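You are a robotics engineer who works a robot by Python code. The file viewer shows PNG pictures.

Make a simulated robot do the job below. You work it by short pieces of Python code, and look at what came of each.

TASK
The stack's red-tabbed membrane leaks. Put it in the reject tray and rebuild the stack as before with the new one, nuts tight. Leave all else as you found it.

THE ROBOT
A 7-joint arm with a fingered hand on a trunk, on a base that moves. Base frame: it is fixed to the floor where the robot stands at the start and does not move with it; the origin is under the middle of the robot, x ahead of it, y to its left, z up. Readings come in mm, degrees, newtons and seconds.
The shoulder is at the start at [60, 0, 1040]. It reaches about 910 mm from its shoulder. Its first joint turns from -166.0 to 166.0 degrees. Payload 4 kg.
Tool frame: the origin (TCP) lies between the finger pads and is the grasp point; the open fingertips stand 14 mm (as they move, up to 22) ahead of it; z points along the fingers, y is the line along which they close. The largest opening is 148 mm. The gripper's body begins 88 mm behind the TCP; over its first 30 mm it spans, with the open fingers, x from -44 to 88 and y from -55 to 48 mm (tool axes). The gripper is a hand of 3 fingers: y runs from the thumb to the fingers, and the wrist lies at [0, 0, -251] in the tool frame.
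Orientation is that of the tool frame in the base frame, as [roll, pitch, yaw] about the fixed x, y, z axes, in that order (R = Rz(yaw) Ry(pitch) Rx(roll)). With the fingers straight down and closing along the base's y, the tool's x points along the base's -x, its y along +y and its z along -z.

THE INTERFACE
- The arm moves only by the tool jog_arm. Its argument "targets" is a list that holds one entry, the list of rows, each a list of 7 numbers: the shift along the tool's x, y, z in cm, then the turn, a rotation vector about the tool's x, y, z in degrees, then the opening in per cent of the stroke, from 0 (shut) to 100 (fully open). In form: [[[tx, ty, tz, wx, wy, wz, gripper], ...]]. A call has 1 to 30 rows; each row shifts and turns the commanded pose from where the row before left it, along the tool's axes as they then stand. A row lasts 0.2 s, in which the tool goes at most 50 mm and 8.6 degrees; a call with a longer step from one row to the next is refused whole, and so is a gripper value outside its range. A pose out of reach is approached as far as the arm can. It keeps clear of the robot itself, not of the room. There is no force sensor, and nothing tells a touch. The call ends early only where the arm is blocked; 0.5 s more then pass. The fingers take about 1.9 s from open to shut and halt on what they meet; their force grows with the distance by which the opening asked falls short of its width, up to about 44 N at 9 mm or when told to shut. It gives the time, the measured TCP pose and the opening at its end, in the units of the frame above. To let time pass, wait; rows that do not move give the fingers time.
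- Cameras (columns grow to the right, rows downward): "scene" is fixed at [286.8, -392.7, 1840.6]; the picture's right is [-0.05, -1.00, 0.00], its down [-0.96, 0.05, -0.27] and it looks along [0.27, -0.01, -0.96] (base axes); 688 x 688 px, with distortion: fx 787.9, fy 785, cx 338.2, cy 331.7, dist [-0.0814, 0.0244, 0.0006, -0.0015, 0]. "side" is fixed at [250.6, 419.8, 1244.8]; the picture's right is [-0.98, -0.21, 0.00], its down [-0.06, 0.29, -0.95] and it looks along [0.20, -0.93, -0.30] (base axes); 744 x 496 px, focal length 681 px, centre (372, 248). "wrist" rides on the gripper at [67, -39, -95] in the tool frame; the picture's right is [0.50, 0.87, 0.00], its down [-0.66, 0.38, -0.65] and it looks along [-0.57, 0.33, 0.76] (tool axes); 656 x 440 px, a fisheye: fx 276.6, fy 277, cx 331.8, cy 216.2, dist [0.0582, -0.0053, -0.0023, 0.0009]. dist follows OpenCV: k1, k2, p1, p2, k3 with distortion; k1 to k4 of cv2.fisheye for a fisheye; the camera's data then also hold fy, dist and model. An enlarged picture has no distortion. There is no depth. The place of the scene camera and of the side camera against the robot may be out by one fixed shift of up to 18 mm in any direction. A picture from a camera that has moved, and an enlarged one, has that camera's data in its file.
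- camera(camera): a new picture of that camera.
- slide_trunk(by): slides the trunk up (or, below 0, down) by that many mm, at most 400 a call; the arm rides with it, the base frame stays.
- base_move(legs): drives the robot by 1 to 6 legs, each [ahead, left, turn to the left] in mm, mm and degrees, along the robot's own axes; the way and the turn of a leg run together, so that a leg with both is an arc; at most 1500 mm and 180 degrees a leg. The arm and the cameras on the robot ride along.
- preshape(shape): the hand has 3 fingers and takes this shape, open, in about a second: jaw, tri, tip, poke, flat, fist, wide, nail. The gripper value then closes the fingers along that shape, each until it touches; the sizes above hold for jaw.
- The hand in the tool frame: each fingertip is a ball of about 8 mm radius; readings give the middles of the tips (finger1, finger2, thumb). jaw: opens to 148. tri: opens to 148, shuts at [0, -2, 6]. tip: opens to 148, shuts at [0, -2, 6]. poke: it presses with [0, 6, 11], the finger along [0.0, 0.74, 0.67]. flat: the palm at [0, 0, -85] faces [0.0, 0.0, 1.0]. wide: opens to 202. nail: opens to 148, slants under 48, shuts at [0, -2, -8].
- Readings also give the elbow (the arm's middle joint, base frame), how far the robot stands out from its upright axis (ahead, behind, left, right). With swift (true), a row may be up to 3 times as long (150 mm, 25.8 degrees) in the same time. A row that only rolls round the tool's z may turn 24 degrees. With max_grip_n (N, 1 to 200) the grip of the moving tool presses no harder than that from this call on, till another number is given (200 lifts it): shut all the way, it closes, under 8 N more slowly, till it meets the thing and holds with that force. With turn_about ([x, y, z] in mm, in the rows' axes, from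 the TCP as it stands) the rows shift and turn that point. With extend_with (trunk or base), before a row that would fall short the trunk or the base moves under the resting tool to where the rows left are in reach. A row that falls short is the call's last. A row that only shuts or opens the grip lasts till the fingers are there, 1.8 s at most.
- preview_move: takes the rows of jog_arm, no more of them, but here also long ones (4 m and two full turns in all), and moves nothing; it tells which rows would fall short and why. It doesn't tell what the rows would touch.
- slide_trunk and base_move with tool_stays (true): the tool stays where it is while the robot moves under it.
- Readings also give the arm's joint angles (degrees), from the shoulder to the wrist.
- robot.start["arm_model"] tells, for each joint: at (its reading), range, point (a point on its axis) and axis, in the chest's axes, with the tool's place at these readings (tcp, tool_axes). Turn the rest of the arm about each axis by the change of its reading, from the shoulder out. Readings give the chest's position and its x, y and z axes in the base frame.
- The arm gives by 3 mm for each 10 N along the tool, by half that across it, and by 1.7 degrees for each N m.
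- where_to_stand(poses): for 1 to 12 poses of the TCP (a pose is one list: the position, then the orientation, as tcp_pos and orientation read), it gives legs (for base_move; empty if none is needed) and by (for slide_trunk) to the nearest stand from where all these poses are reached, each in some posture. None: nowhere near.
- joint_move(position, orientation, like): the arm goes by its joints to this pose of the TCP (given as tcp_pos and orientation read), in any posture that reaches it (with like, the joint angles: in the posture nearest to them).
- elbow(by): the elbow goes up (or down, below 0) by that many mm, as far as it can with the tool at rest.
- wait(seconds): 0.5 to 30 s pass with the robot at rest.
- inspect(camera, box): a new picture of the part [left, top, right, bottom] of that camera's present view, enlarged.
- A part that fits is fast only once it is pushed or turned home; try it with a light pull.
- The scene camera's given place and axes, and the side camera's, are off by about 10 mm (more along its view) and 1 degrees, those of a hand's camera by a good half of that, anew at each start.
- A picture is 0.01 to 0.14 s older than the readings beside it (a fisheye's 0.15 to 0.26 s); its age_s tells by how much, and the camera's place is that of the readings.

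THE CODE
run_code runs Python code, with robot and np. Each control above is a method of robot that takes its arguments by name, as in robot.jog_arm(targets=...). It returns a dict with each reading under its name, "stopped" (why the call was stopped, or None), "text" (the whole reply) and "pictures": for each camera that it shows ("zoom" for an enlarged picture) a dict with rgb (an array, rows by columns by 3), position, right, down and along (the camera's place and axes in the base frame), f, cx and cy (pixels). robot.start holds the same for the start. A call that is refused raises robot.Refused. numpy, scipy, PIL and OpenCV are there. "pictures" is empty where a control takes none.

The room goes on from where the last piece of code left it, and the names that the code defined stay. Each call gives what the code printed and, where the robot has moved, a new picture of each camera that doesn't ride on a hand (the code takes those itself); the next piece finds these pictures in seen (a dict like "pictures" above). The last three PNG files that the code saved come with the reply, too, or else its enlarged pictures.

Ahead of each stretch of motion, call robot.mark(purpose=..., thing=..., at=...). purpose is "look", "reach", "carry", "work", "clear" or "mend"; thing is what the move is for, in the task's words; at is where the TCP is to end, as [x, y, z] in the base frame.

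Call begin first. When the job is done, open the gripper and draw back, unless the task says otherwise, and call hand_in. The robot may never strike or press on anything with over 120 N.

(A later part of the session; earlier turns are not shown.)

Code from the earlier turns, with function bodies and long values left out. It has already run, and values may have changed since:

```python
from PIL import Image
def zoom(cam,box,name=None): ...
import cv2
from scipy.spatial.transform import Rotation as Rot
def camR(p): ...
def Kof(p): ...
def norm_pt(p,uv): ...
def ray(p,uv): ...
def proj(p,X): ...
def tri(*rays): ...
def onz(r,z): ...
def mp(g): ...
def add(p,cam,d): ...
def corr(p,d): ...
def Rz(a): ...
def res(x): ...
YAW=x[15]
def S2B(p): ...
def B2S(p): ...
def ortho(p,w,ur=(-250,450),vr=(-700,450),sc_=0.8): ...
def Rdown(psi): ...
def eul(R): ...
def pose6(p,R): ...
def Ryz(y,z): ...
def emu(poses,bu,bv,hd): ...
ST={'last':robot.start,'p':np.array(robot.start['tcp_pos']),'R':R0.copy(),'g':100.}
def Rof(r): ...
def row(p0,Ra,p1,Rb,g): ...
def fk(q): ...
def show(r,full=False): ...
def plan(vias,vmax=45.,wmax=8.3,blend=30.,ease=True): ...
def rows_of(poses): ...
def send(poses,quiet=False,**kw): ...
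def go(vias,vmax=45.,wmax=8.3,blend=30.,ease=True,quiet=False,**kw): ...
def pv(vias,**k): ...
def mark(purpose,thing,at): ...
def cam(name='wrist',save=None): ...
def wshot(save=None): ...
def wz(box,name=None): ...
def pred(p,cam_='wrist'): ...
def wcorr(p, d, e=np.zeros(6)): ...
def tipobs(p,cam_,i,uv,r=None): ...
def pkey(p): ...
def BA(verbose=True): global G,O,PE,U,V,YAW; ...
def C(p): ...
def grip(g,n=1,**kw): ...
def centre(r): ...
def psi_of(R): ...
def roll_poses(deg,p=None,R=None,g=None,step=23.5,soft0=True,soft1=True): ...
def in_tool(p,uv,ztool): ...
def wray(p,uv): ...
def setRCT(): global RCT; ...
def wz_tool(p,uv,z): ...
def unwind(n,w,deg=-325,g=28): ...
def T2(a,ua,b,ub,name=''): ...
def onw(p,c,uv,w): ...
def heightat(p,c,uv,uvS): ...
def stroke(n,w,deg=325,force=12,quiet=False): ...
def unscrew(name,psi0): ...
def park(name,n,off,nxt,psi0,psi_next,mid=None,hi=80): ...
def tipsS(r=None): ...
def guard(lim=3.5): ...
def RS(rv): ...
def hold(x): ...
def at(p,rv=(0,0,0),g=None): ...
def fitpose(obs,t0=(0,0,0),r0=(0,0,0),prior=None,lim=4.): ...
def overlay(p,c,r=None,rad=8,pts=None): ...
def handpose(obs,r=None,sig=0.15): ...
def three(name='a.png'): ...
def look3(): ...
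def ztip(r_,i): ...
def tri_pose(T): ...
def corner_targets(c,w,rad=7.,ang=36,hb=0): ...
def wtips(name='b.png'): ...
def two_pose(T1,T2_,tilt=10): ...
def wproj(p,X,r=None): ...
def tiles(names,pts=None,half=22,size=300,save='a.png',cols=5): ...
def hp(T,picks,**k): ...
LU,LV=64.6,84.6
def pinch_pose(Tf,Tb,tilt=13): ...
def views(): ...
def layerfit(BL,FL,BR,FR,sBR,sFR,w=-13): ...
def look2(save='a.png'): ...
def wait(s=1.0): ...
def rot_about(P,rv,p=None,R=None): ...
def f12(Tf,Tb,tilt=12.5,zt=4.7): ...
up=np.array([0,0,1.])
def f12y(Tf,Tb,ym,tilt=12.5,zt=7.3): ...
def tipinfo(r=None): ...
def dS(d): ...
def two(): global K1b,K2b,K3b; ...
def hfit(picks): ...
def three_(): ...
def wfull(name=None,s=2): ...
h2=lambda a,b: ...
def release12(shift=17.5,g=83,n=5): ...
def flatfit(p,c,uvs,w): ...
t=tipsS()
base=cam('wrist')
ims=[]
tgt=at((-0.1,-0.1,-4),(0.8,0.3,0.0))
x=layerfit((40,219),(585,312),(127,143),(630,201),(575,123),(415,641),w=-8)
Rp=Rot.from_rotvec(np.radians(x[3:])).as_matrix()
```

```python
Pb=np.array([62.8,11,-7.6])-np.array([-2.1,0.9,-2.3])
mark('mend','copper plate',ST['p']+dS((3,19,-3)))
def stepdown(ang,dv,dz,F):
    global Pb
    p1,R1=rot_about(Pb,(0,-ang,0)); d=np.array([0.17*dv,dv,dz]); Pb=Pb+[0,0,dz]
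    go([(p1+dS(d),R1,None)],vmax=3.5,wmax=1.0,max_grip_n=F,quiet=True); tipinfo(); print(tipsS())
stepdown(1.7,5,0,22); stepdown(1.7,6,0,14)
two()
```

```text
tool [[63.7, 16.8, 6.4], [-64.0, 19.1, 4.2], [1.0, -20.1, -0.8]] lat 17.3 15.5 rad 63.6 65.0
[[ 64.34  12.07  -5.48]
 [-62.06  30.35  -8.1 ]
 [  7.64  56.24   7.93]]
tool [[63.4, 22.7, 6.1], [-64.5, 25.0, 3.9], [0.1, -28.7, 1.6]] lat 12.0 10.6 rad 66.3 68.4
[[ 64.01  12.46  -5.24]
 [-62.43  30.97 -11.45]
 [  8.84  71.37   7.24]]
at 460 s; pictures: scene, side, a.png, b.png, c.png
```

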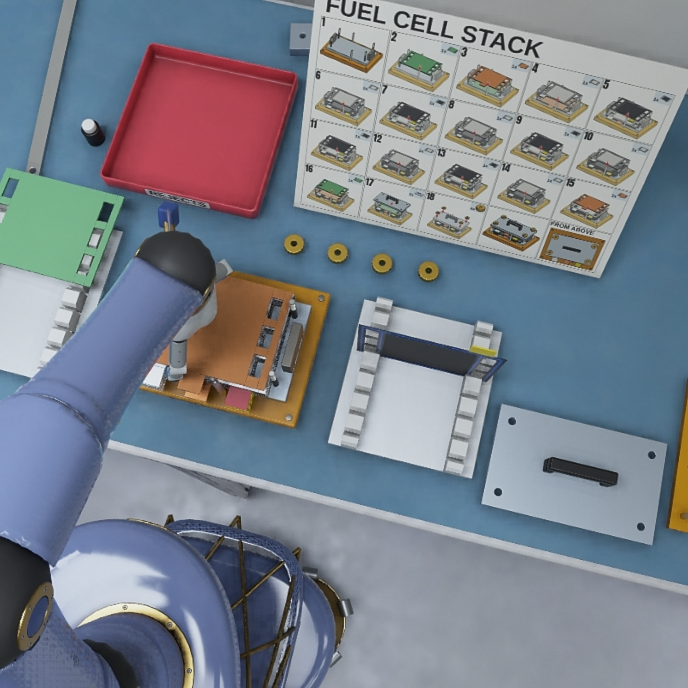

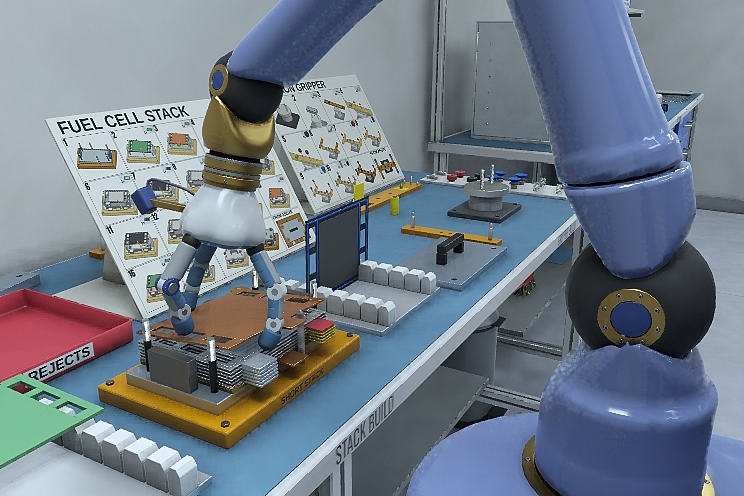

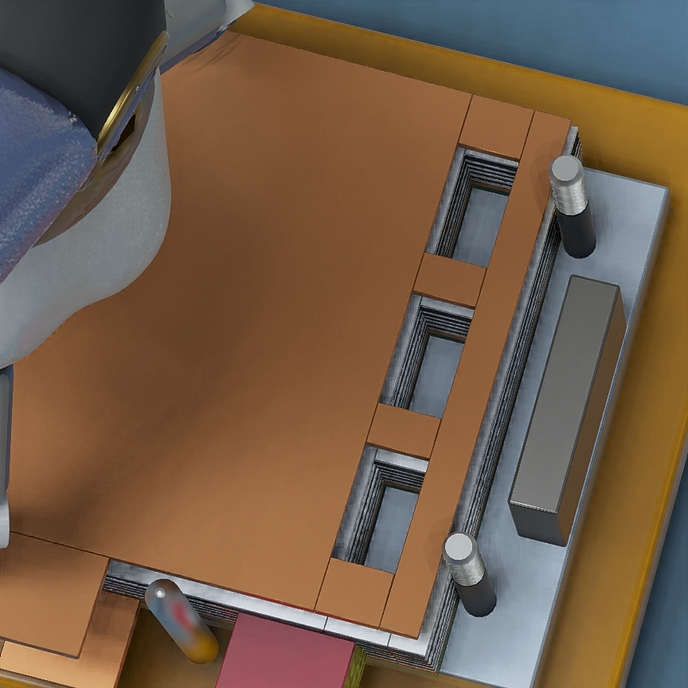

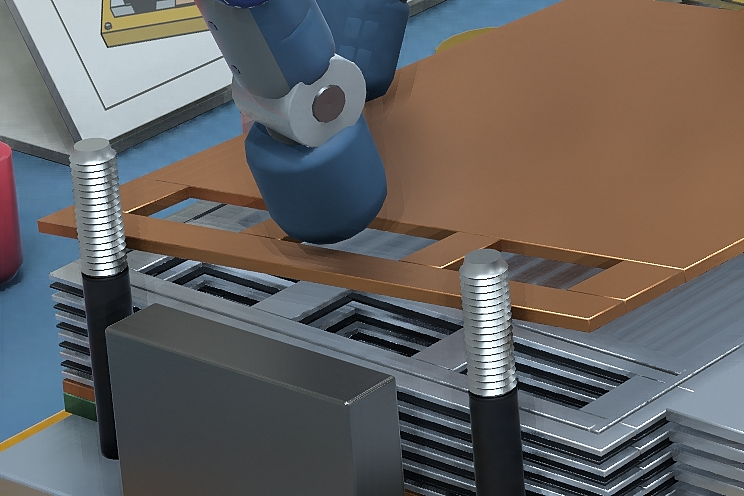

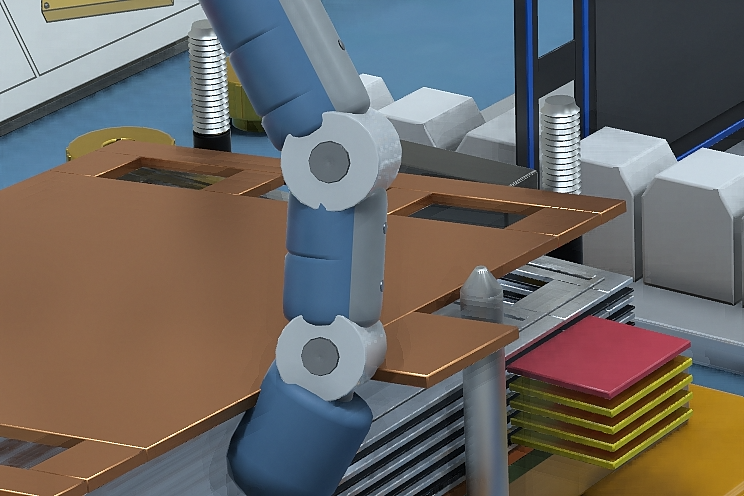

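```python
p0=ST['p'].copy(); R0=ST['R'].copy()
rows=[(p0+dS((0.17*dv,dv,dz)),R0,g) for dv,dz,g in [(2,0,42),(4,0,42),(5,0,42),(6,0.5,56),(7,1,56),(8,1,56),(8,1,56),(9,1,68),(9,1,68),(9,1,68)]]
send(rows); tipinfo(); print(tipsS())
two()
```

```text
t 462.0 tcp [580.2, -192.7, 945.5] S [ 6.07 54.54  4.3 ] ori [-166.7, -3.5, -26.8] w 140.5 stopped None
   tips [[67.0, 38.1, 6.4], [-68.8, 42.1, 6.0], [0.3, -77.7, 6.2]] q [-4.5, 14.6, -4.3, 113.0, 18.3, 48.3, 87.9]
   err S [-1.59  1.52  0.33] ang [-0.35  0.25 -0.2 ]
tool [[67.0, 38.1, 6.4], [-68.8, 42.1, 6.0], [0.3, -77.7, 6.2]] lat 0.5 -2.1 rad 77.1 80.6
[[ 66.92   8.07  -6.58]
 [-67.34  26.88 -15.4 ]
 [ 18.57 130.57  16.13]]
at 462 s; pictures: scene, side, a.png, b.png, c.png
```

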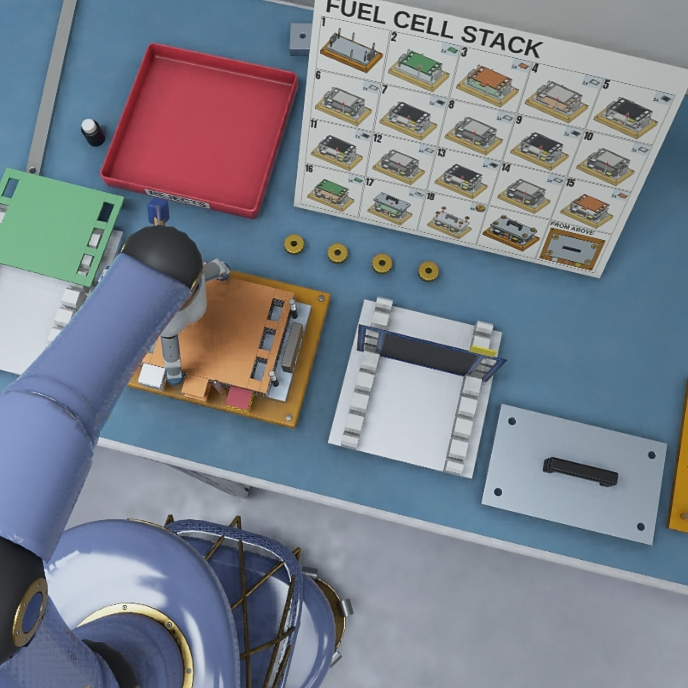

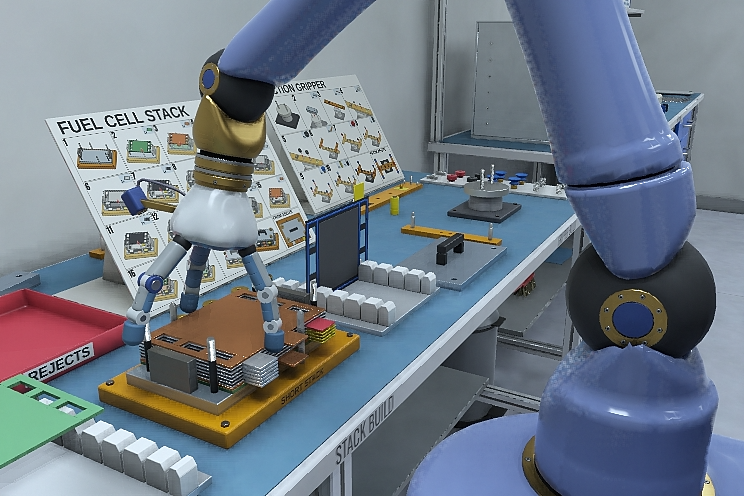

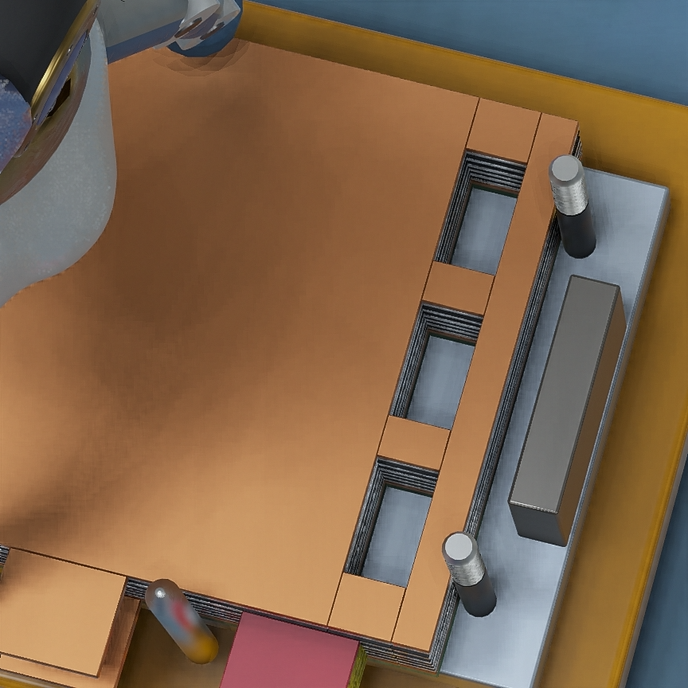

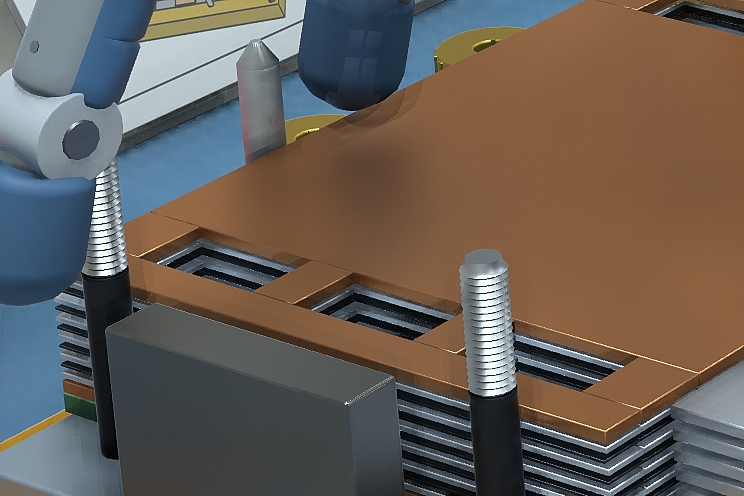

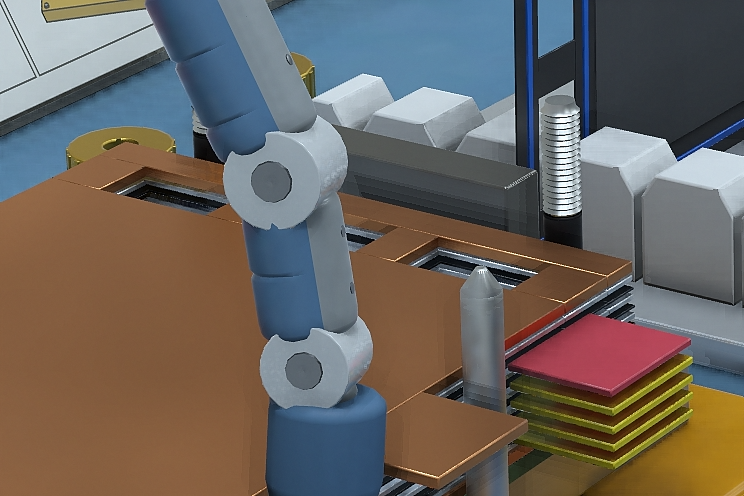

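```python
BIAS=np.array([-2.2,0.8,-1.0])
pC,RC=f12y((-72.6,28.0,-19.6),(72.6,-0.5,-23.8),42.7,tilt=15.3,zt=2.6)
print(pC,eul(RC))
mark('reach','copper plate',C(pC))
p0=ST['p'].copy(); R0=ST['R'].copy()
send([(p0+dS((0.5,0.5,0.5)),R0,83),(p0+dS((1,1,1)),R0,83)],quiet=True)
go([(C(pC)+9*up,RC,83),(C(pC),RC,83)],vmax=6,wmax=2,blend=3); print(tipsS())
T=tiles(['pinF','pinB','sBR','sFL','sBL','boltFL','boltBR'],save='b.png')
look2()
```

```text
[ 8.18 53.42 -7.93] [-164.7, 1.6258481548135195, -28.247297610827573]
t 465.3 tcp [582.7, -195.2, 933.9] S [ 9.19 52.89 -7.3 ] ori [-164.9, 1.7, -28.1] w 166.5 stopped None
   tips [[79.2, 46.5, 0.5], [-78.5, 45.7, -0.1], [-0.2, -91.8, -0.8]] q [-2.7, 18.9, -4.3, 109.2, 20.9, 53.0, 86.9]
   err S [-1.19  0.27 -0.37] ang [-0.18  0.11  0.15]
[[ 78.04  -6.03 -22.24]
 [-76.58  24.53 -16.78]
 [ 26.52 139.6   17.38]]
pinF [145. 144.]
pinB [446. 155.]
sBR [733. 140.]
sFL [1055.  146.]
sBL [1355.  154.]
boltFL [156. 450.]
boltBR [432. 454.]
at 465 s; pictures: scene, side, b.png, a.png
```

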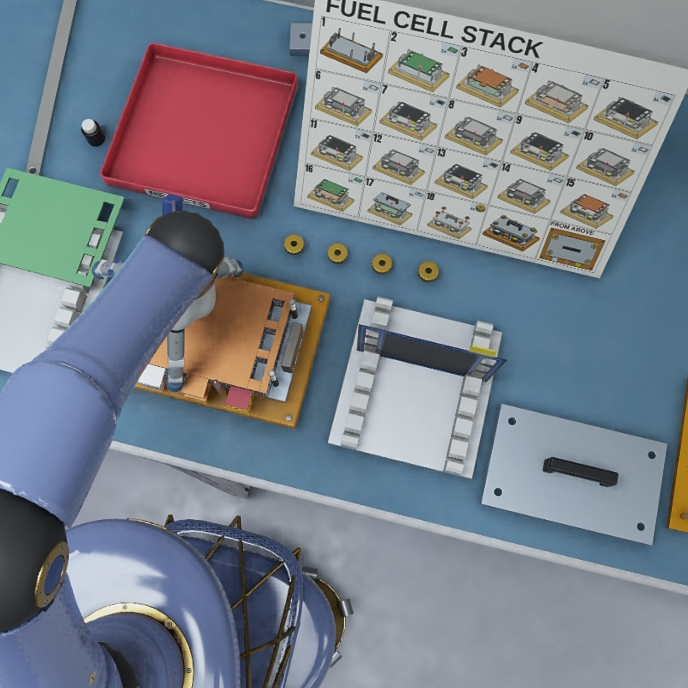

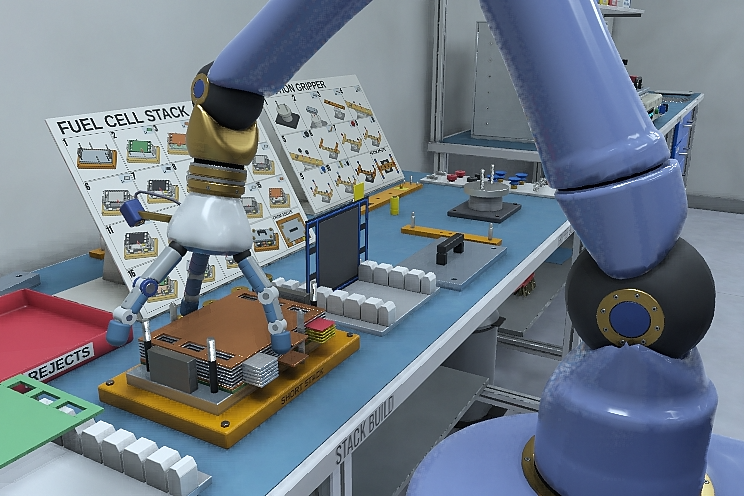

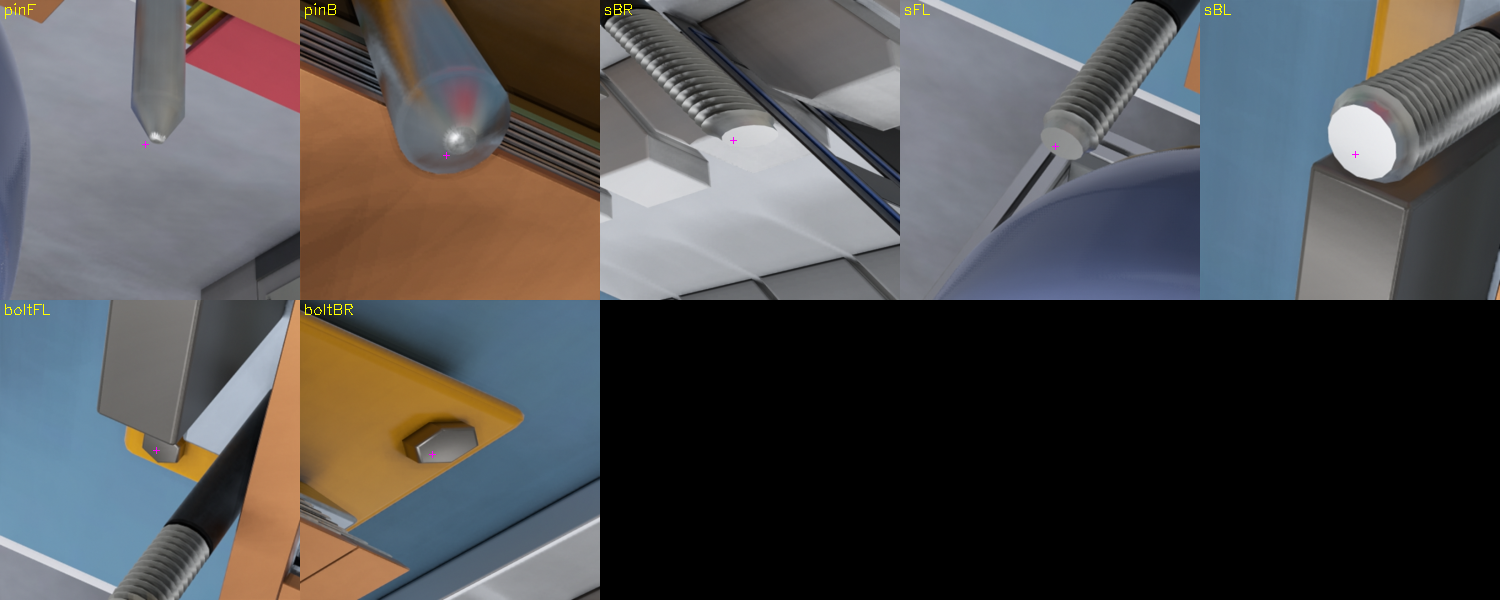

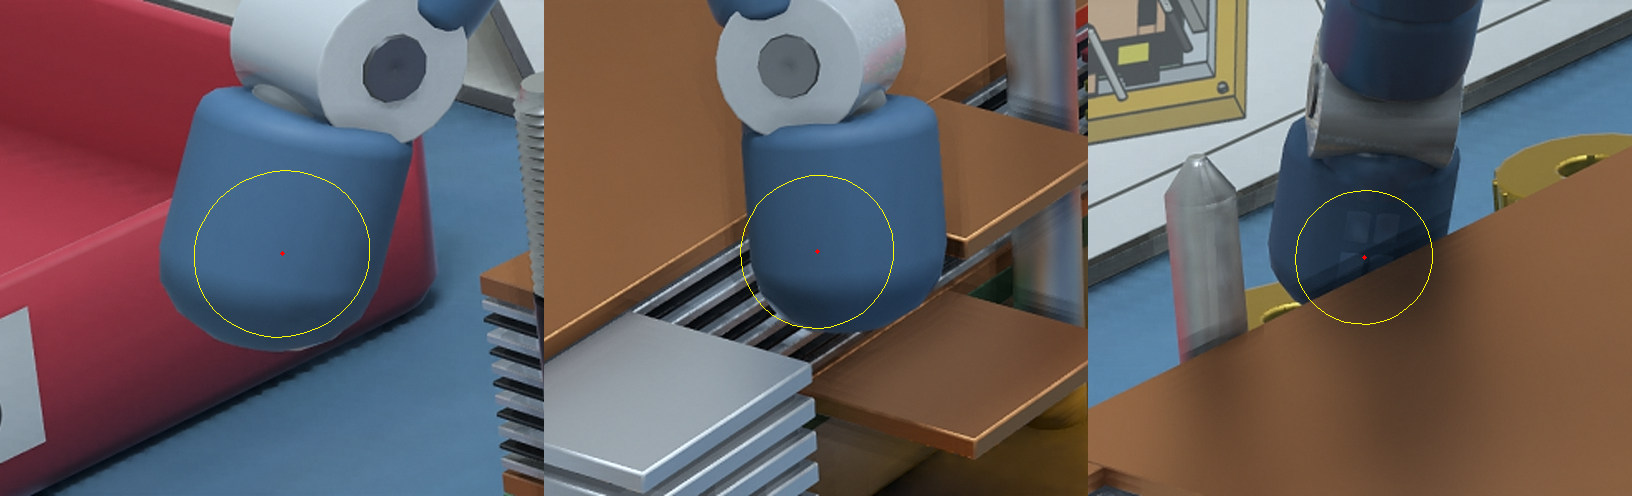

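```python
xh=hfit({'pinF':(158,139),'pinB':(458,139),'sBR':(750,135),'sFL':(1062,143),'sBL':(1362,142),'boltBR':(447,445)})
mark('work','copper plate',C(pC))
grip(20,max_grip_n=10); print(tipsS()); tipinfo()
T=tiles(['pinF','pinB','sBR','sFL','sBL','boltFL','boltBR'],save='d.png')
three_()
```

```text
hand S [ 7.93 53.39 -7.11] rot [ 0.03  0.06 -0.3 ] minus cmd [-2.46  0.77 -0.18] res px [-2.4   1.18  1.82 -1.24 -1.07  0.08  0.79 -0.57 -0.51  0.85 -0.39  0.51]
[[ 76.44  -5.89 -22.16]
 [-78.    25.48 -16.51]
 [ 25.74 139.99  17.59]]
t 470.7 tcp [582.5, -197.5, 934.7] S [ 9.68 50.63 -6.5 ] ori [-165.1, 1.7, -28.0] w 136.7 stopped None
   tips [[71.9, 38.0, 5.5], [-72.3, 39.0, 5.6], [0.0, -55.0, 7.7]] q [-2.7, 18.9, -4.4, 109.1, 20.7, 53.1, 86.9]
   err S [-0.71 -1.98  0.43] ang [-0.38  0.15  0.26]
[[ 73.17   2.51 -23.72]
 [-68.57  28.73 -19.79]
 [ 20.26 104.74   0.2 ]]
tool [[71.9, 38.0, 5.5], [-72.3, 39.0, 5.6], [0.0, -55.0, 7.7]] lat 3.0 2.4 rad 81.3 82.1
pinF [148. 143.]
pinB [448. 158.]
sBR [733. 140.]
sFL [1056.  149.]
sBL [1358.  156.]
boltFL [154. 449.]
boltBR [437. 456.]
at 474 s; pictures: scene, side, c.png, a.png, b.png
```

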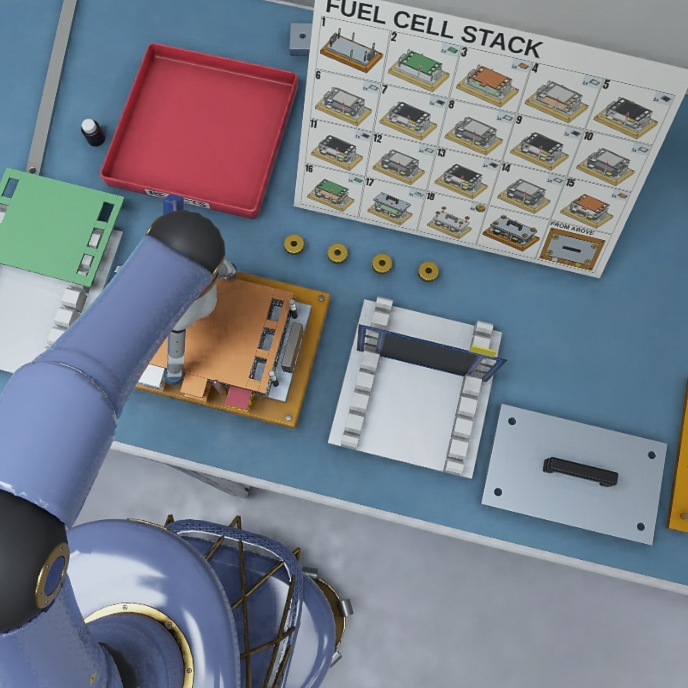

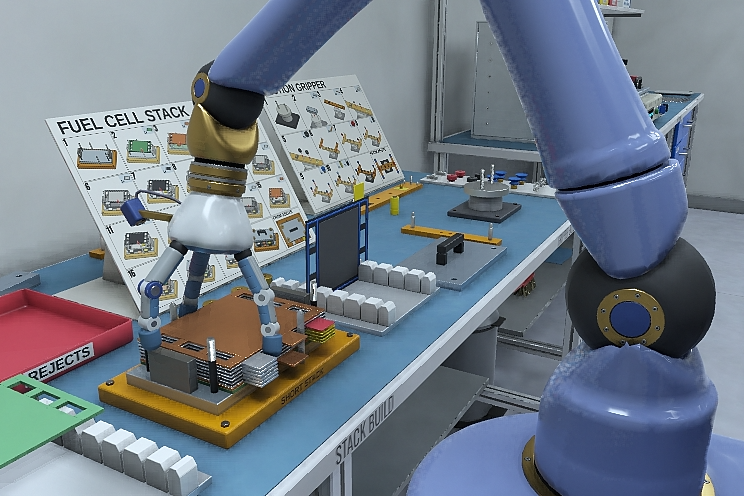

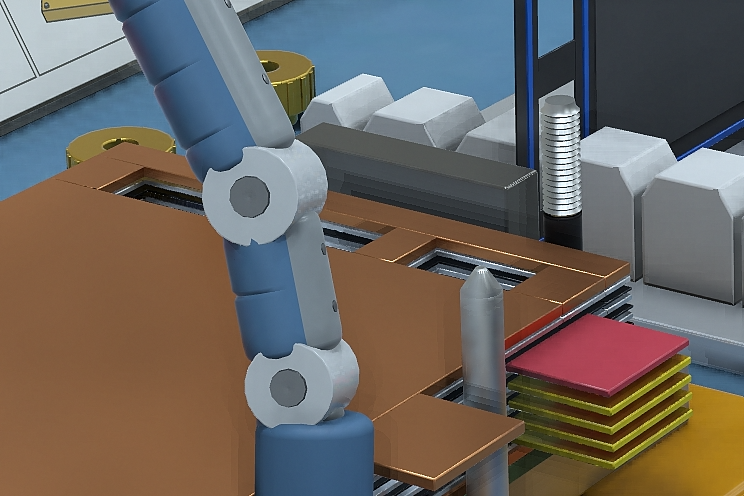

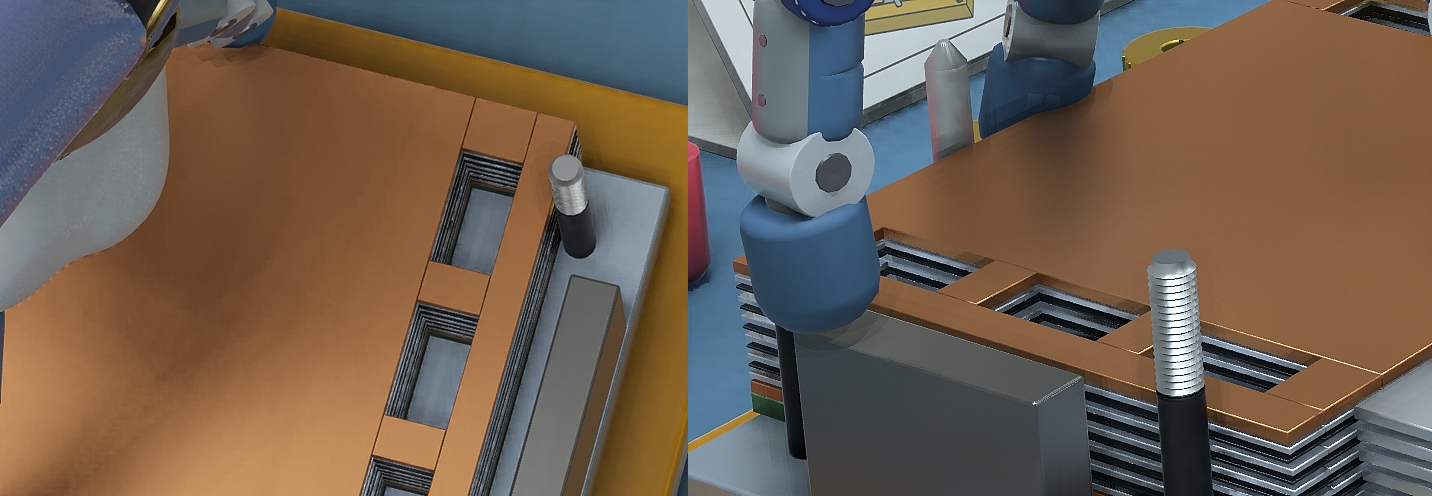

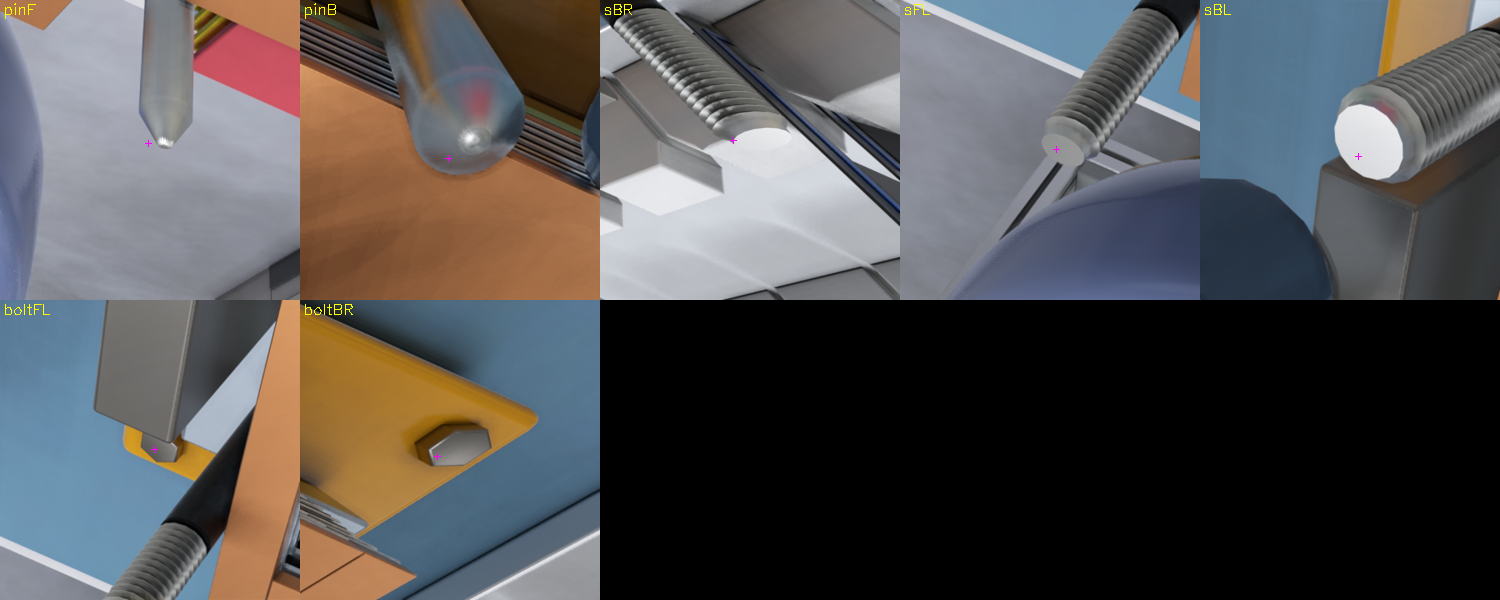

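```python
xh=hfit({'pinF':(165,144),'pinB':(471,139),'sBR':(762,139),'sFL':(1063,150),'sBL':(1368,138),'boltBR':(460,447)})
BIAS=np.array([-2.2,1.1,-0.8])
Tf=(-69.8,28.4,-20.4);Tb=(70.6,3.4,-24.6)
pa,Ra=f12y(Tf,Tb,31.,tilt=14.8,zt=6.4); pb,Rb_=f12y(Tf,Tb,25.4,tilt=13.8,zt=7.0); pc,Rc_=f12y(Tf,Tb,25.4,tilt=11.7,zt=7.0)
mark('work','copper plate',C(pc))
go([(C(pa),Ra,None)],vmax=4,max_grip_n=15,quiet=True); tipinfo()
go([(C(pb),Rb_,None),(C(pc),Rc_,None)],vmax=3,wmax=1.2,blend=0,max_grip_n=23); tipinfo(); print(tipsS())
T=tiles(['pinF','pinB','sBR','sFL','sBL','boltFL','boltBR'],save='d.png')
three_()
```

```text
hand S [ 7.73 51.58 -6.96] rot [ 0.06 -0.04 -0.26] minus cmd [-2.66 -1.04 -0.03] res px [-2.29  0.92  2.55 -1.61 -0.76 -0.86  0.09 -2.39 -1.19  2.88 -0.19  0.86]
[[ 71.01   3.18 -24.18]
 [-70.61  30.05 -20.33]
 [ 18.55 105.63  -0.2 ]]
tool [[71.7, 29.9, 5.8], [-71.1, 32.8, 7.5], [0.2, -48.2, 6.5]] lat 10.0 7.1 rad 77.0 78.0
t 476.6 tcp [576.6, -207.4, 931.8] S [ 6.96 39.44 -9.4 ] ori [-168.3, 1.6, -26.9] w 103.1 stopped None
   tips [[70.7, 24.6, 7.2], [-70.1, 26.1, 7.0], [-0.3, -38.2, 5.6]] q [-3.6, 18.8, -5.5, 109.2, 17.1, 53.3, 87.9]
   err S [-0.1   1.61  0.3 ] ang [-0.01 -0.09  0.34]
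tool [[70.7, 24.6, 7.2], [-70.1, 26.1, 7.0], [-0.3, -38.2, 5.6]] lat 14.0 12.4 rad 73.5 73.8
[[ 72.44   5.21 -23.41]
 [-66.53  27.58 -19.59]
 [ 13.26  77.46  -7.13]]
pinF [149. 144.]
pinB [449. 159.]
sBR [734. 141.]
sFL [1058.  149.]
sBL [1357.  158.]
boltFL [157. 452.]
boltBR [434. 458.]
at 480 s; pictures: scene, side, c.png, a.png, b.png
```

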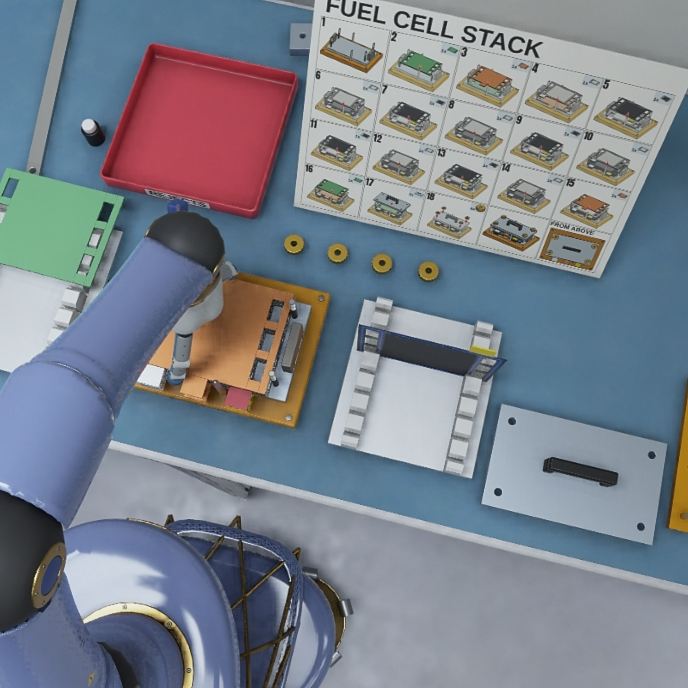

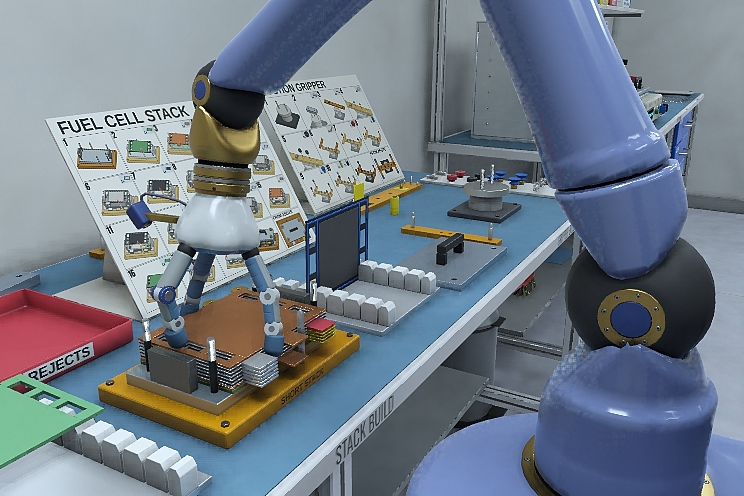

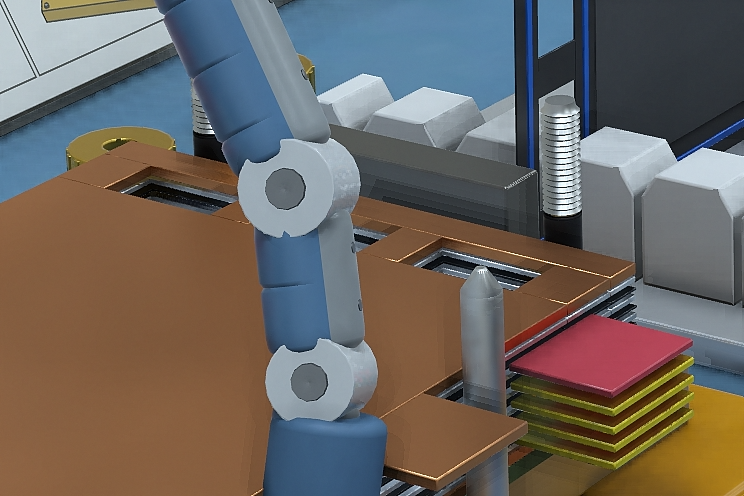

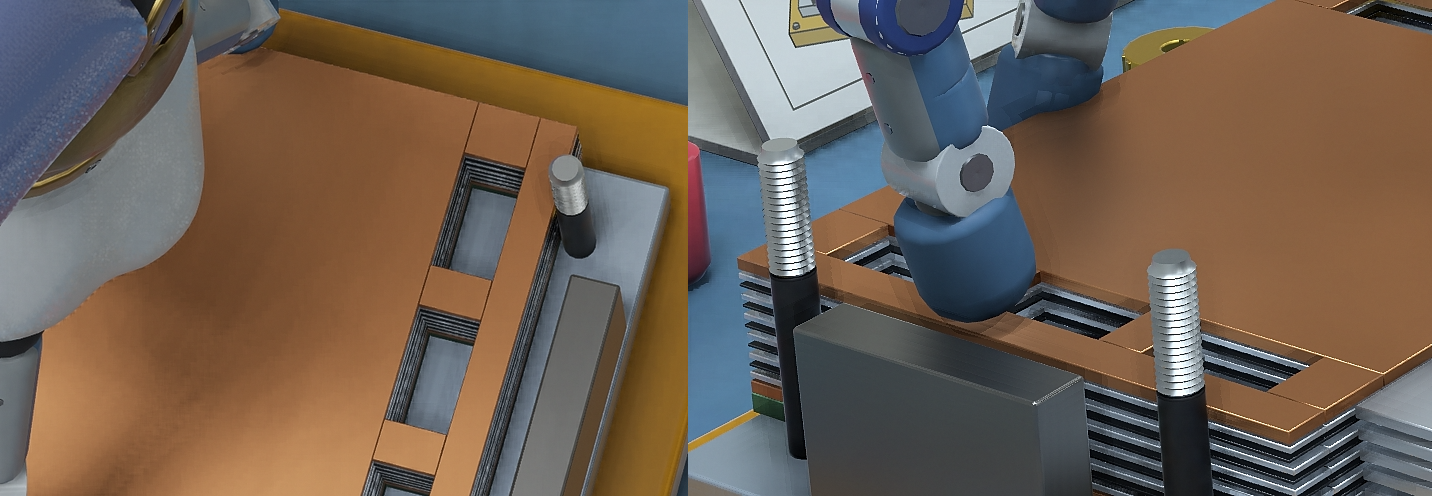

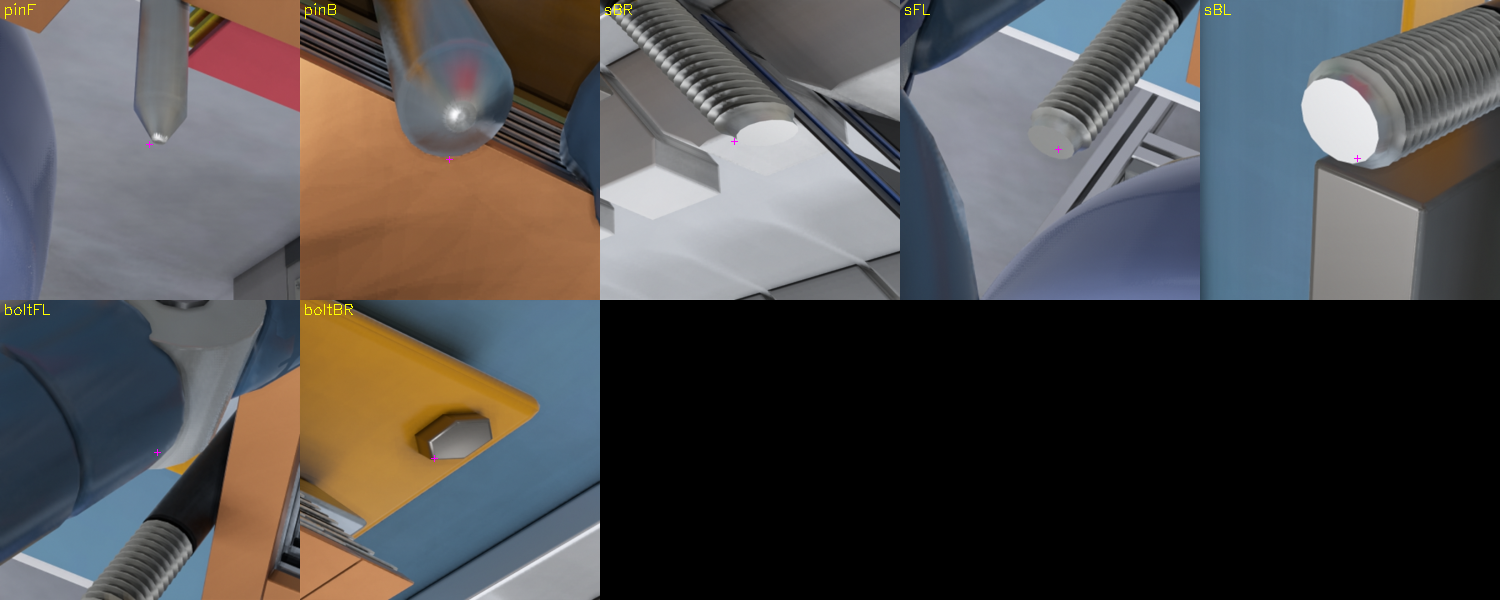

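```python
xh=hfit({'pinF':(160,139),'pinB':(457,116),'sBR':(766,133),'sFL':(1051,141),'sBL':(1340,120),'boltBR':(461,439)})
x=layerfit((49,257),(602,430),(128,139),(634,262),(578,125),None,w=-17)
```

```text
hand S [  3.99  38.68 -10.3 ] rot [ 0.06  0.08 -0.35] minus cmd [-3.07  0.85 -0.6 ] res px [-3.2   1.14  2.24 -1.64 -0.61 -0.53  0.67 -0.81 -0.58  1.56 -0.7   1.09]
[[ 69.24   4.07 -24.43]
 [-69.58  27.28 -20.4 ]
 [ 10.52  76.66  -8.  ]]
pose [  0.22  -0.32 -16.51  -0.    -0.2   -0.38] rms px 0.5906198412407627
at 480 s; pictures: none, as the robot has not moved
```

```python
hold(x)
tgt=at((0.1,0.1,-7.5),(0,-0.2,-0.05))
mark('carry','copper plate',tgt[0])
go([tgt],vmax=5); tipinfo(); print(tipsS())
two()
```

```text
t 480.8 tcp [575.5, -206.8, 937.2] S [ 5.73 39.68 -4.  ] ori [-167.9, 1.6, -27.0] w 103.1 stopped None
   tips [[70.7, 24.6, 7.2], [-70.1, 26.1, 7.0], [0.1, -37.9, 5.1]] q [-3.5, 18.2, -5.5, 108.8, 17.2, 54.1, 88.0]
   err S [-0.99  1.4  -3.32] ang [ 0.38 -0.15 -0.11]
tool [[70.7, 24.6, 7.2], [-70.1, 26.1, 7.0], [0.1, -37.9, 5.1]] lat 14.0 12.4 rad 73.5 73.8
[[ 71.16   5.43 -18.17]
 [-67.76  28.04 -14.36]
 [ 12.44  77.22  -1.05]]
at 481 s; pictures: scene, side, a.png, b.png, c.png
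```

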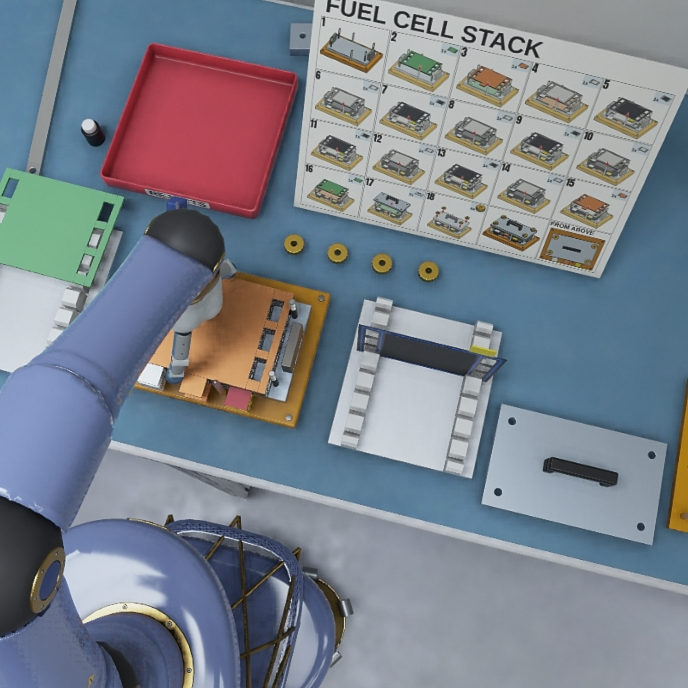

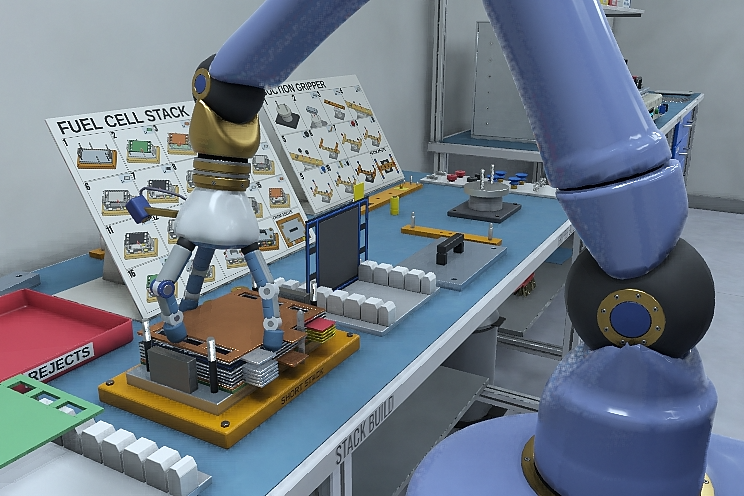

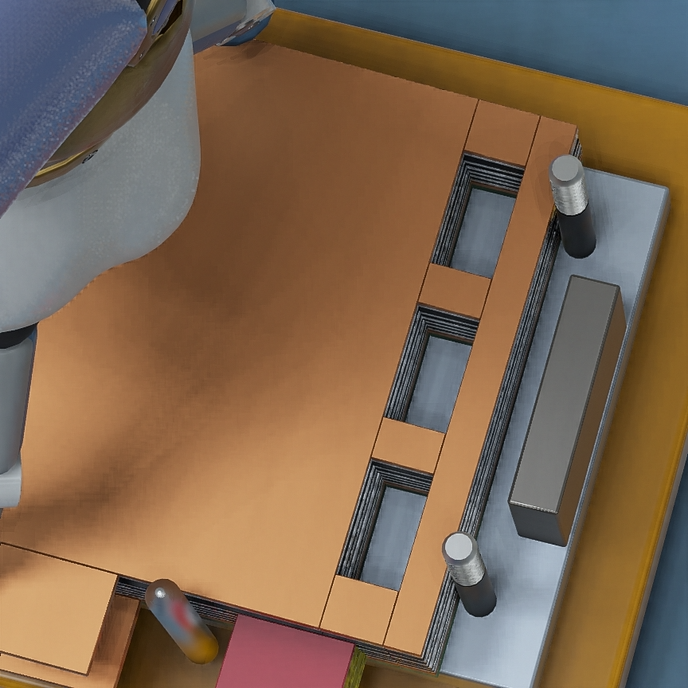

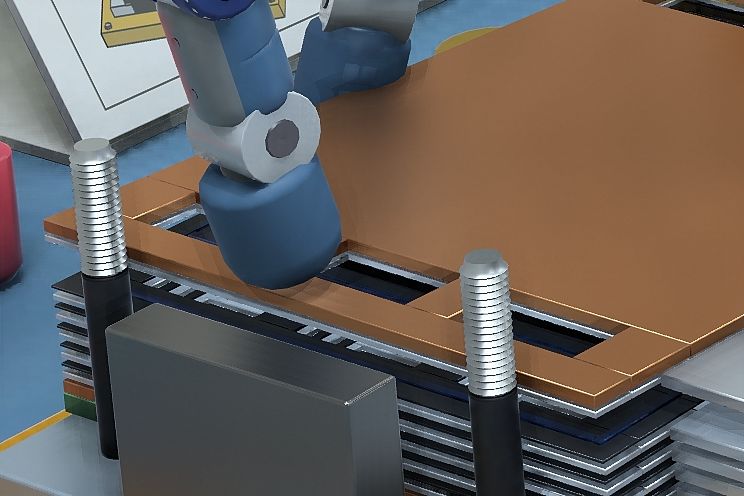

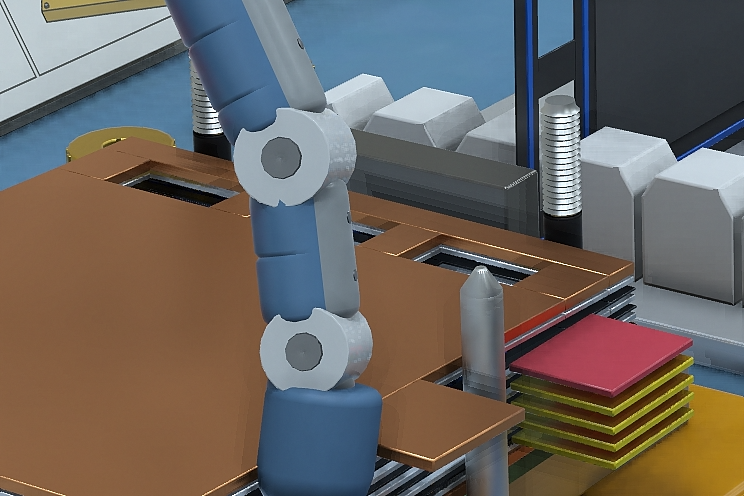

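```python
def depths(x,xh=None):
    Rp=Rot.from_rotvec(np.radians(x[3:])).as_matrix()
    if xh is None: t=tipsS()
    else:
        Rh=Rot.from_rotvec(np.radians(xh[3:])).as_matrix()@Rz(YAW).T@Rof(ST['last']); t=np.array([xh[:3]+Rh@np.array(q) for q in ST['last']['fingertips']])
    print('tips in plate frame',((t-x[:3])@Rp).round(1).tolist()); print('corners w',[round(float((x[:3]+Rp@m)[2]),1) for m in [(LU,LV,0),(LU,-LV,0),(-LU,-LV,0),(-LU,LV,0)]])
x=layerfit((44,219),(595,397),(126,136),(631,261),(577,125),(420,656),w=-13); depths(x)
T=tiles(['pinF','pinB','sBR','sFL','sBL','boltFL','boltBR'],save='a.png')
A2=zoom('side',[225,335,305,390],'b.png'); A3=zoom('side',[270,300,350,355],'c.png')
```

```text
pose [  0.18   0.27 -12.7    2.08  -0.57  -0.61] rms px 1.4190645444963483
tips in plate frame [[70.9, 5.7, -6.4], [-68.3, 27.0, -2.0], [11.5, 77.4, 8.7]]
corners w [-9.0, -15.2, -16.4, -10.3]
pinF [149. 144.]
pinB [445. 156.]
sBR [733. 142.]
sFL [1060.  148.]
sBL [1359.  159.]
boltFL [154. 449.]
boltBR [436. 459.]
at 481 s; pictures: a.png, b.png, c.png
```

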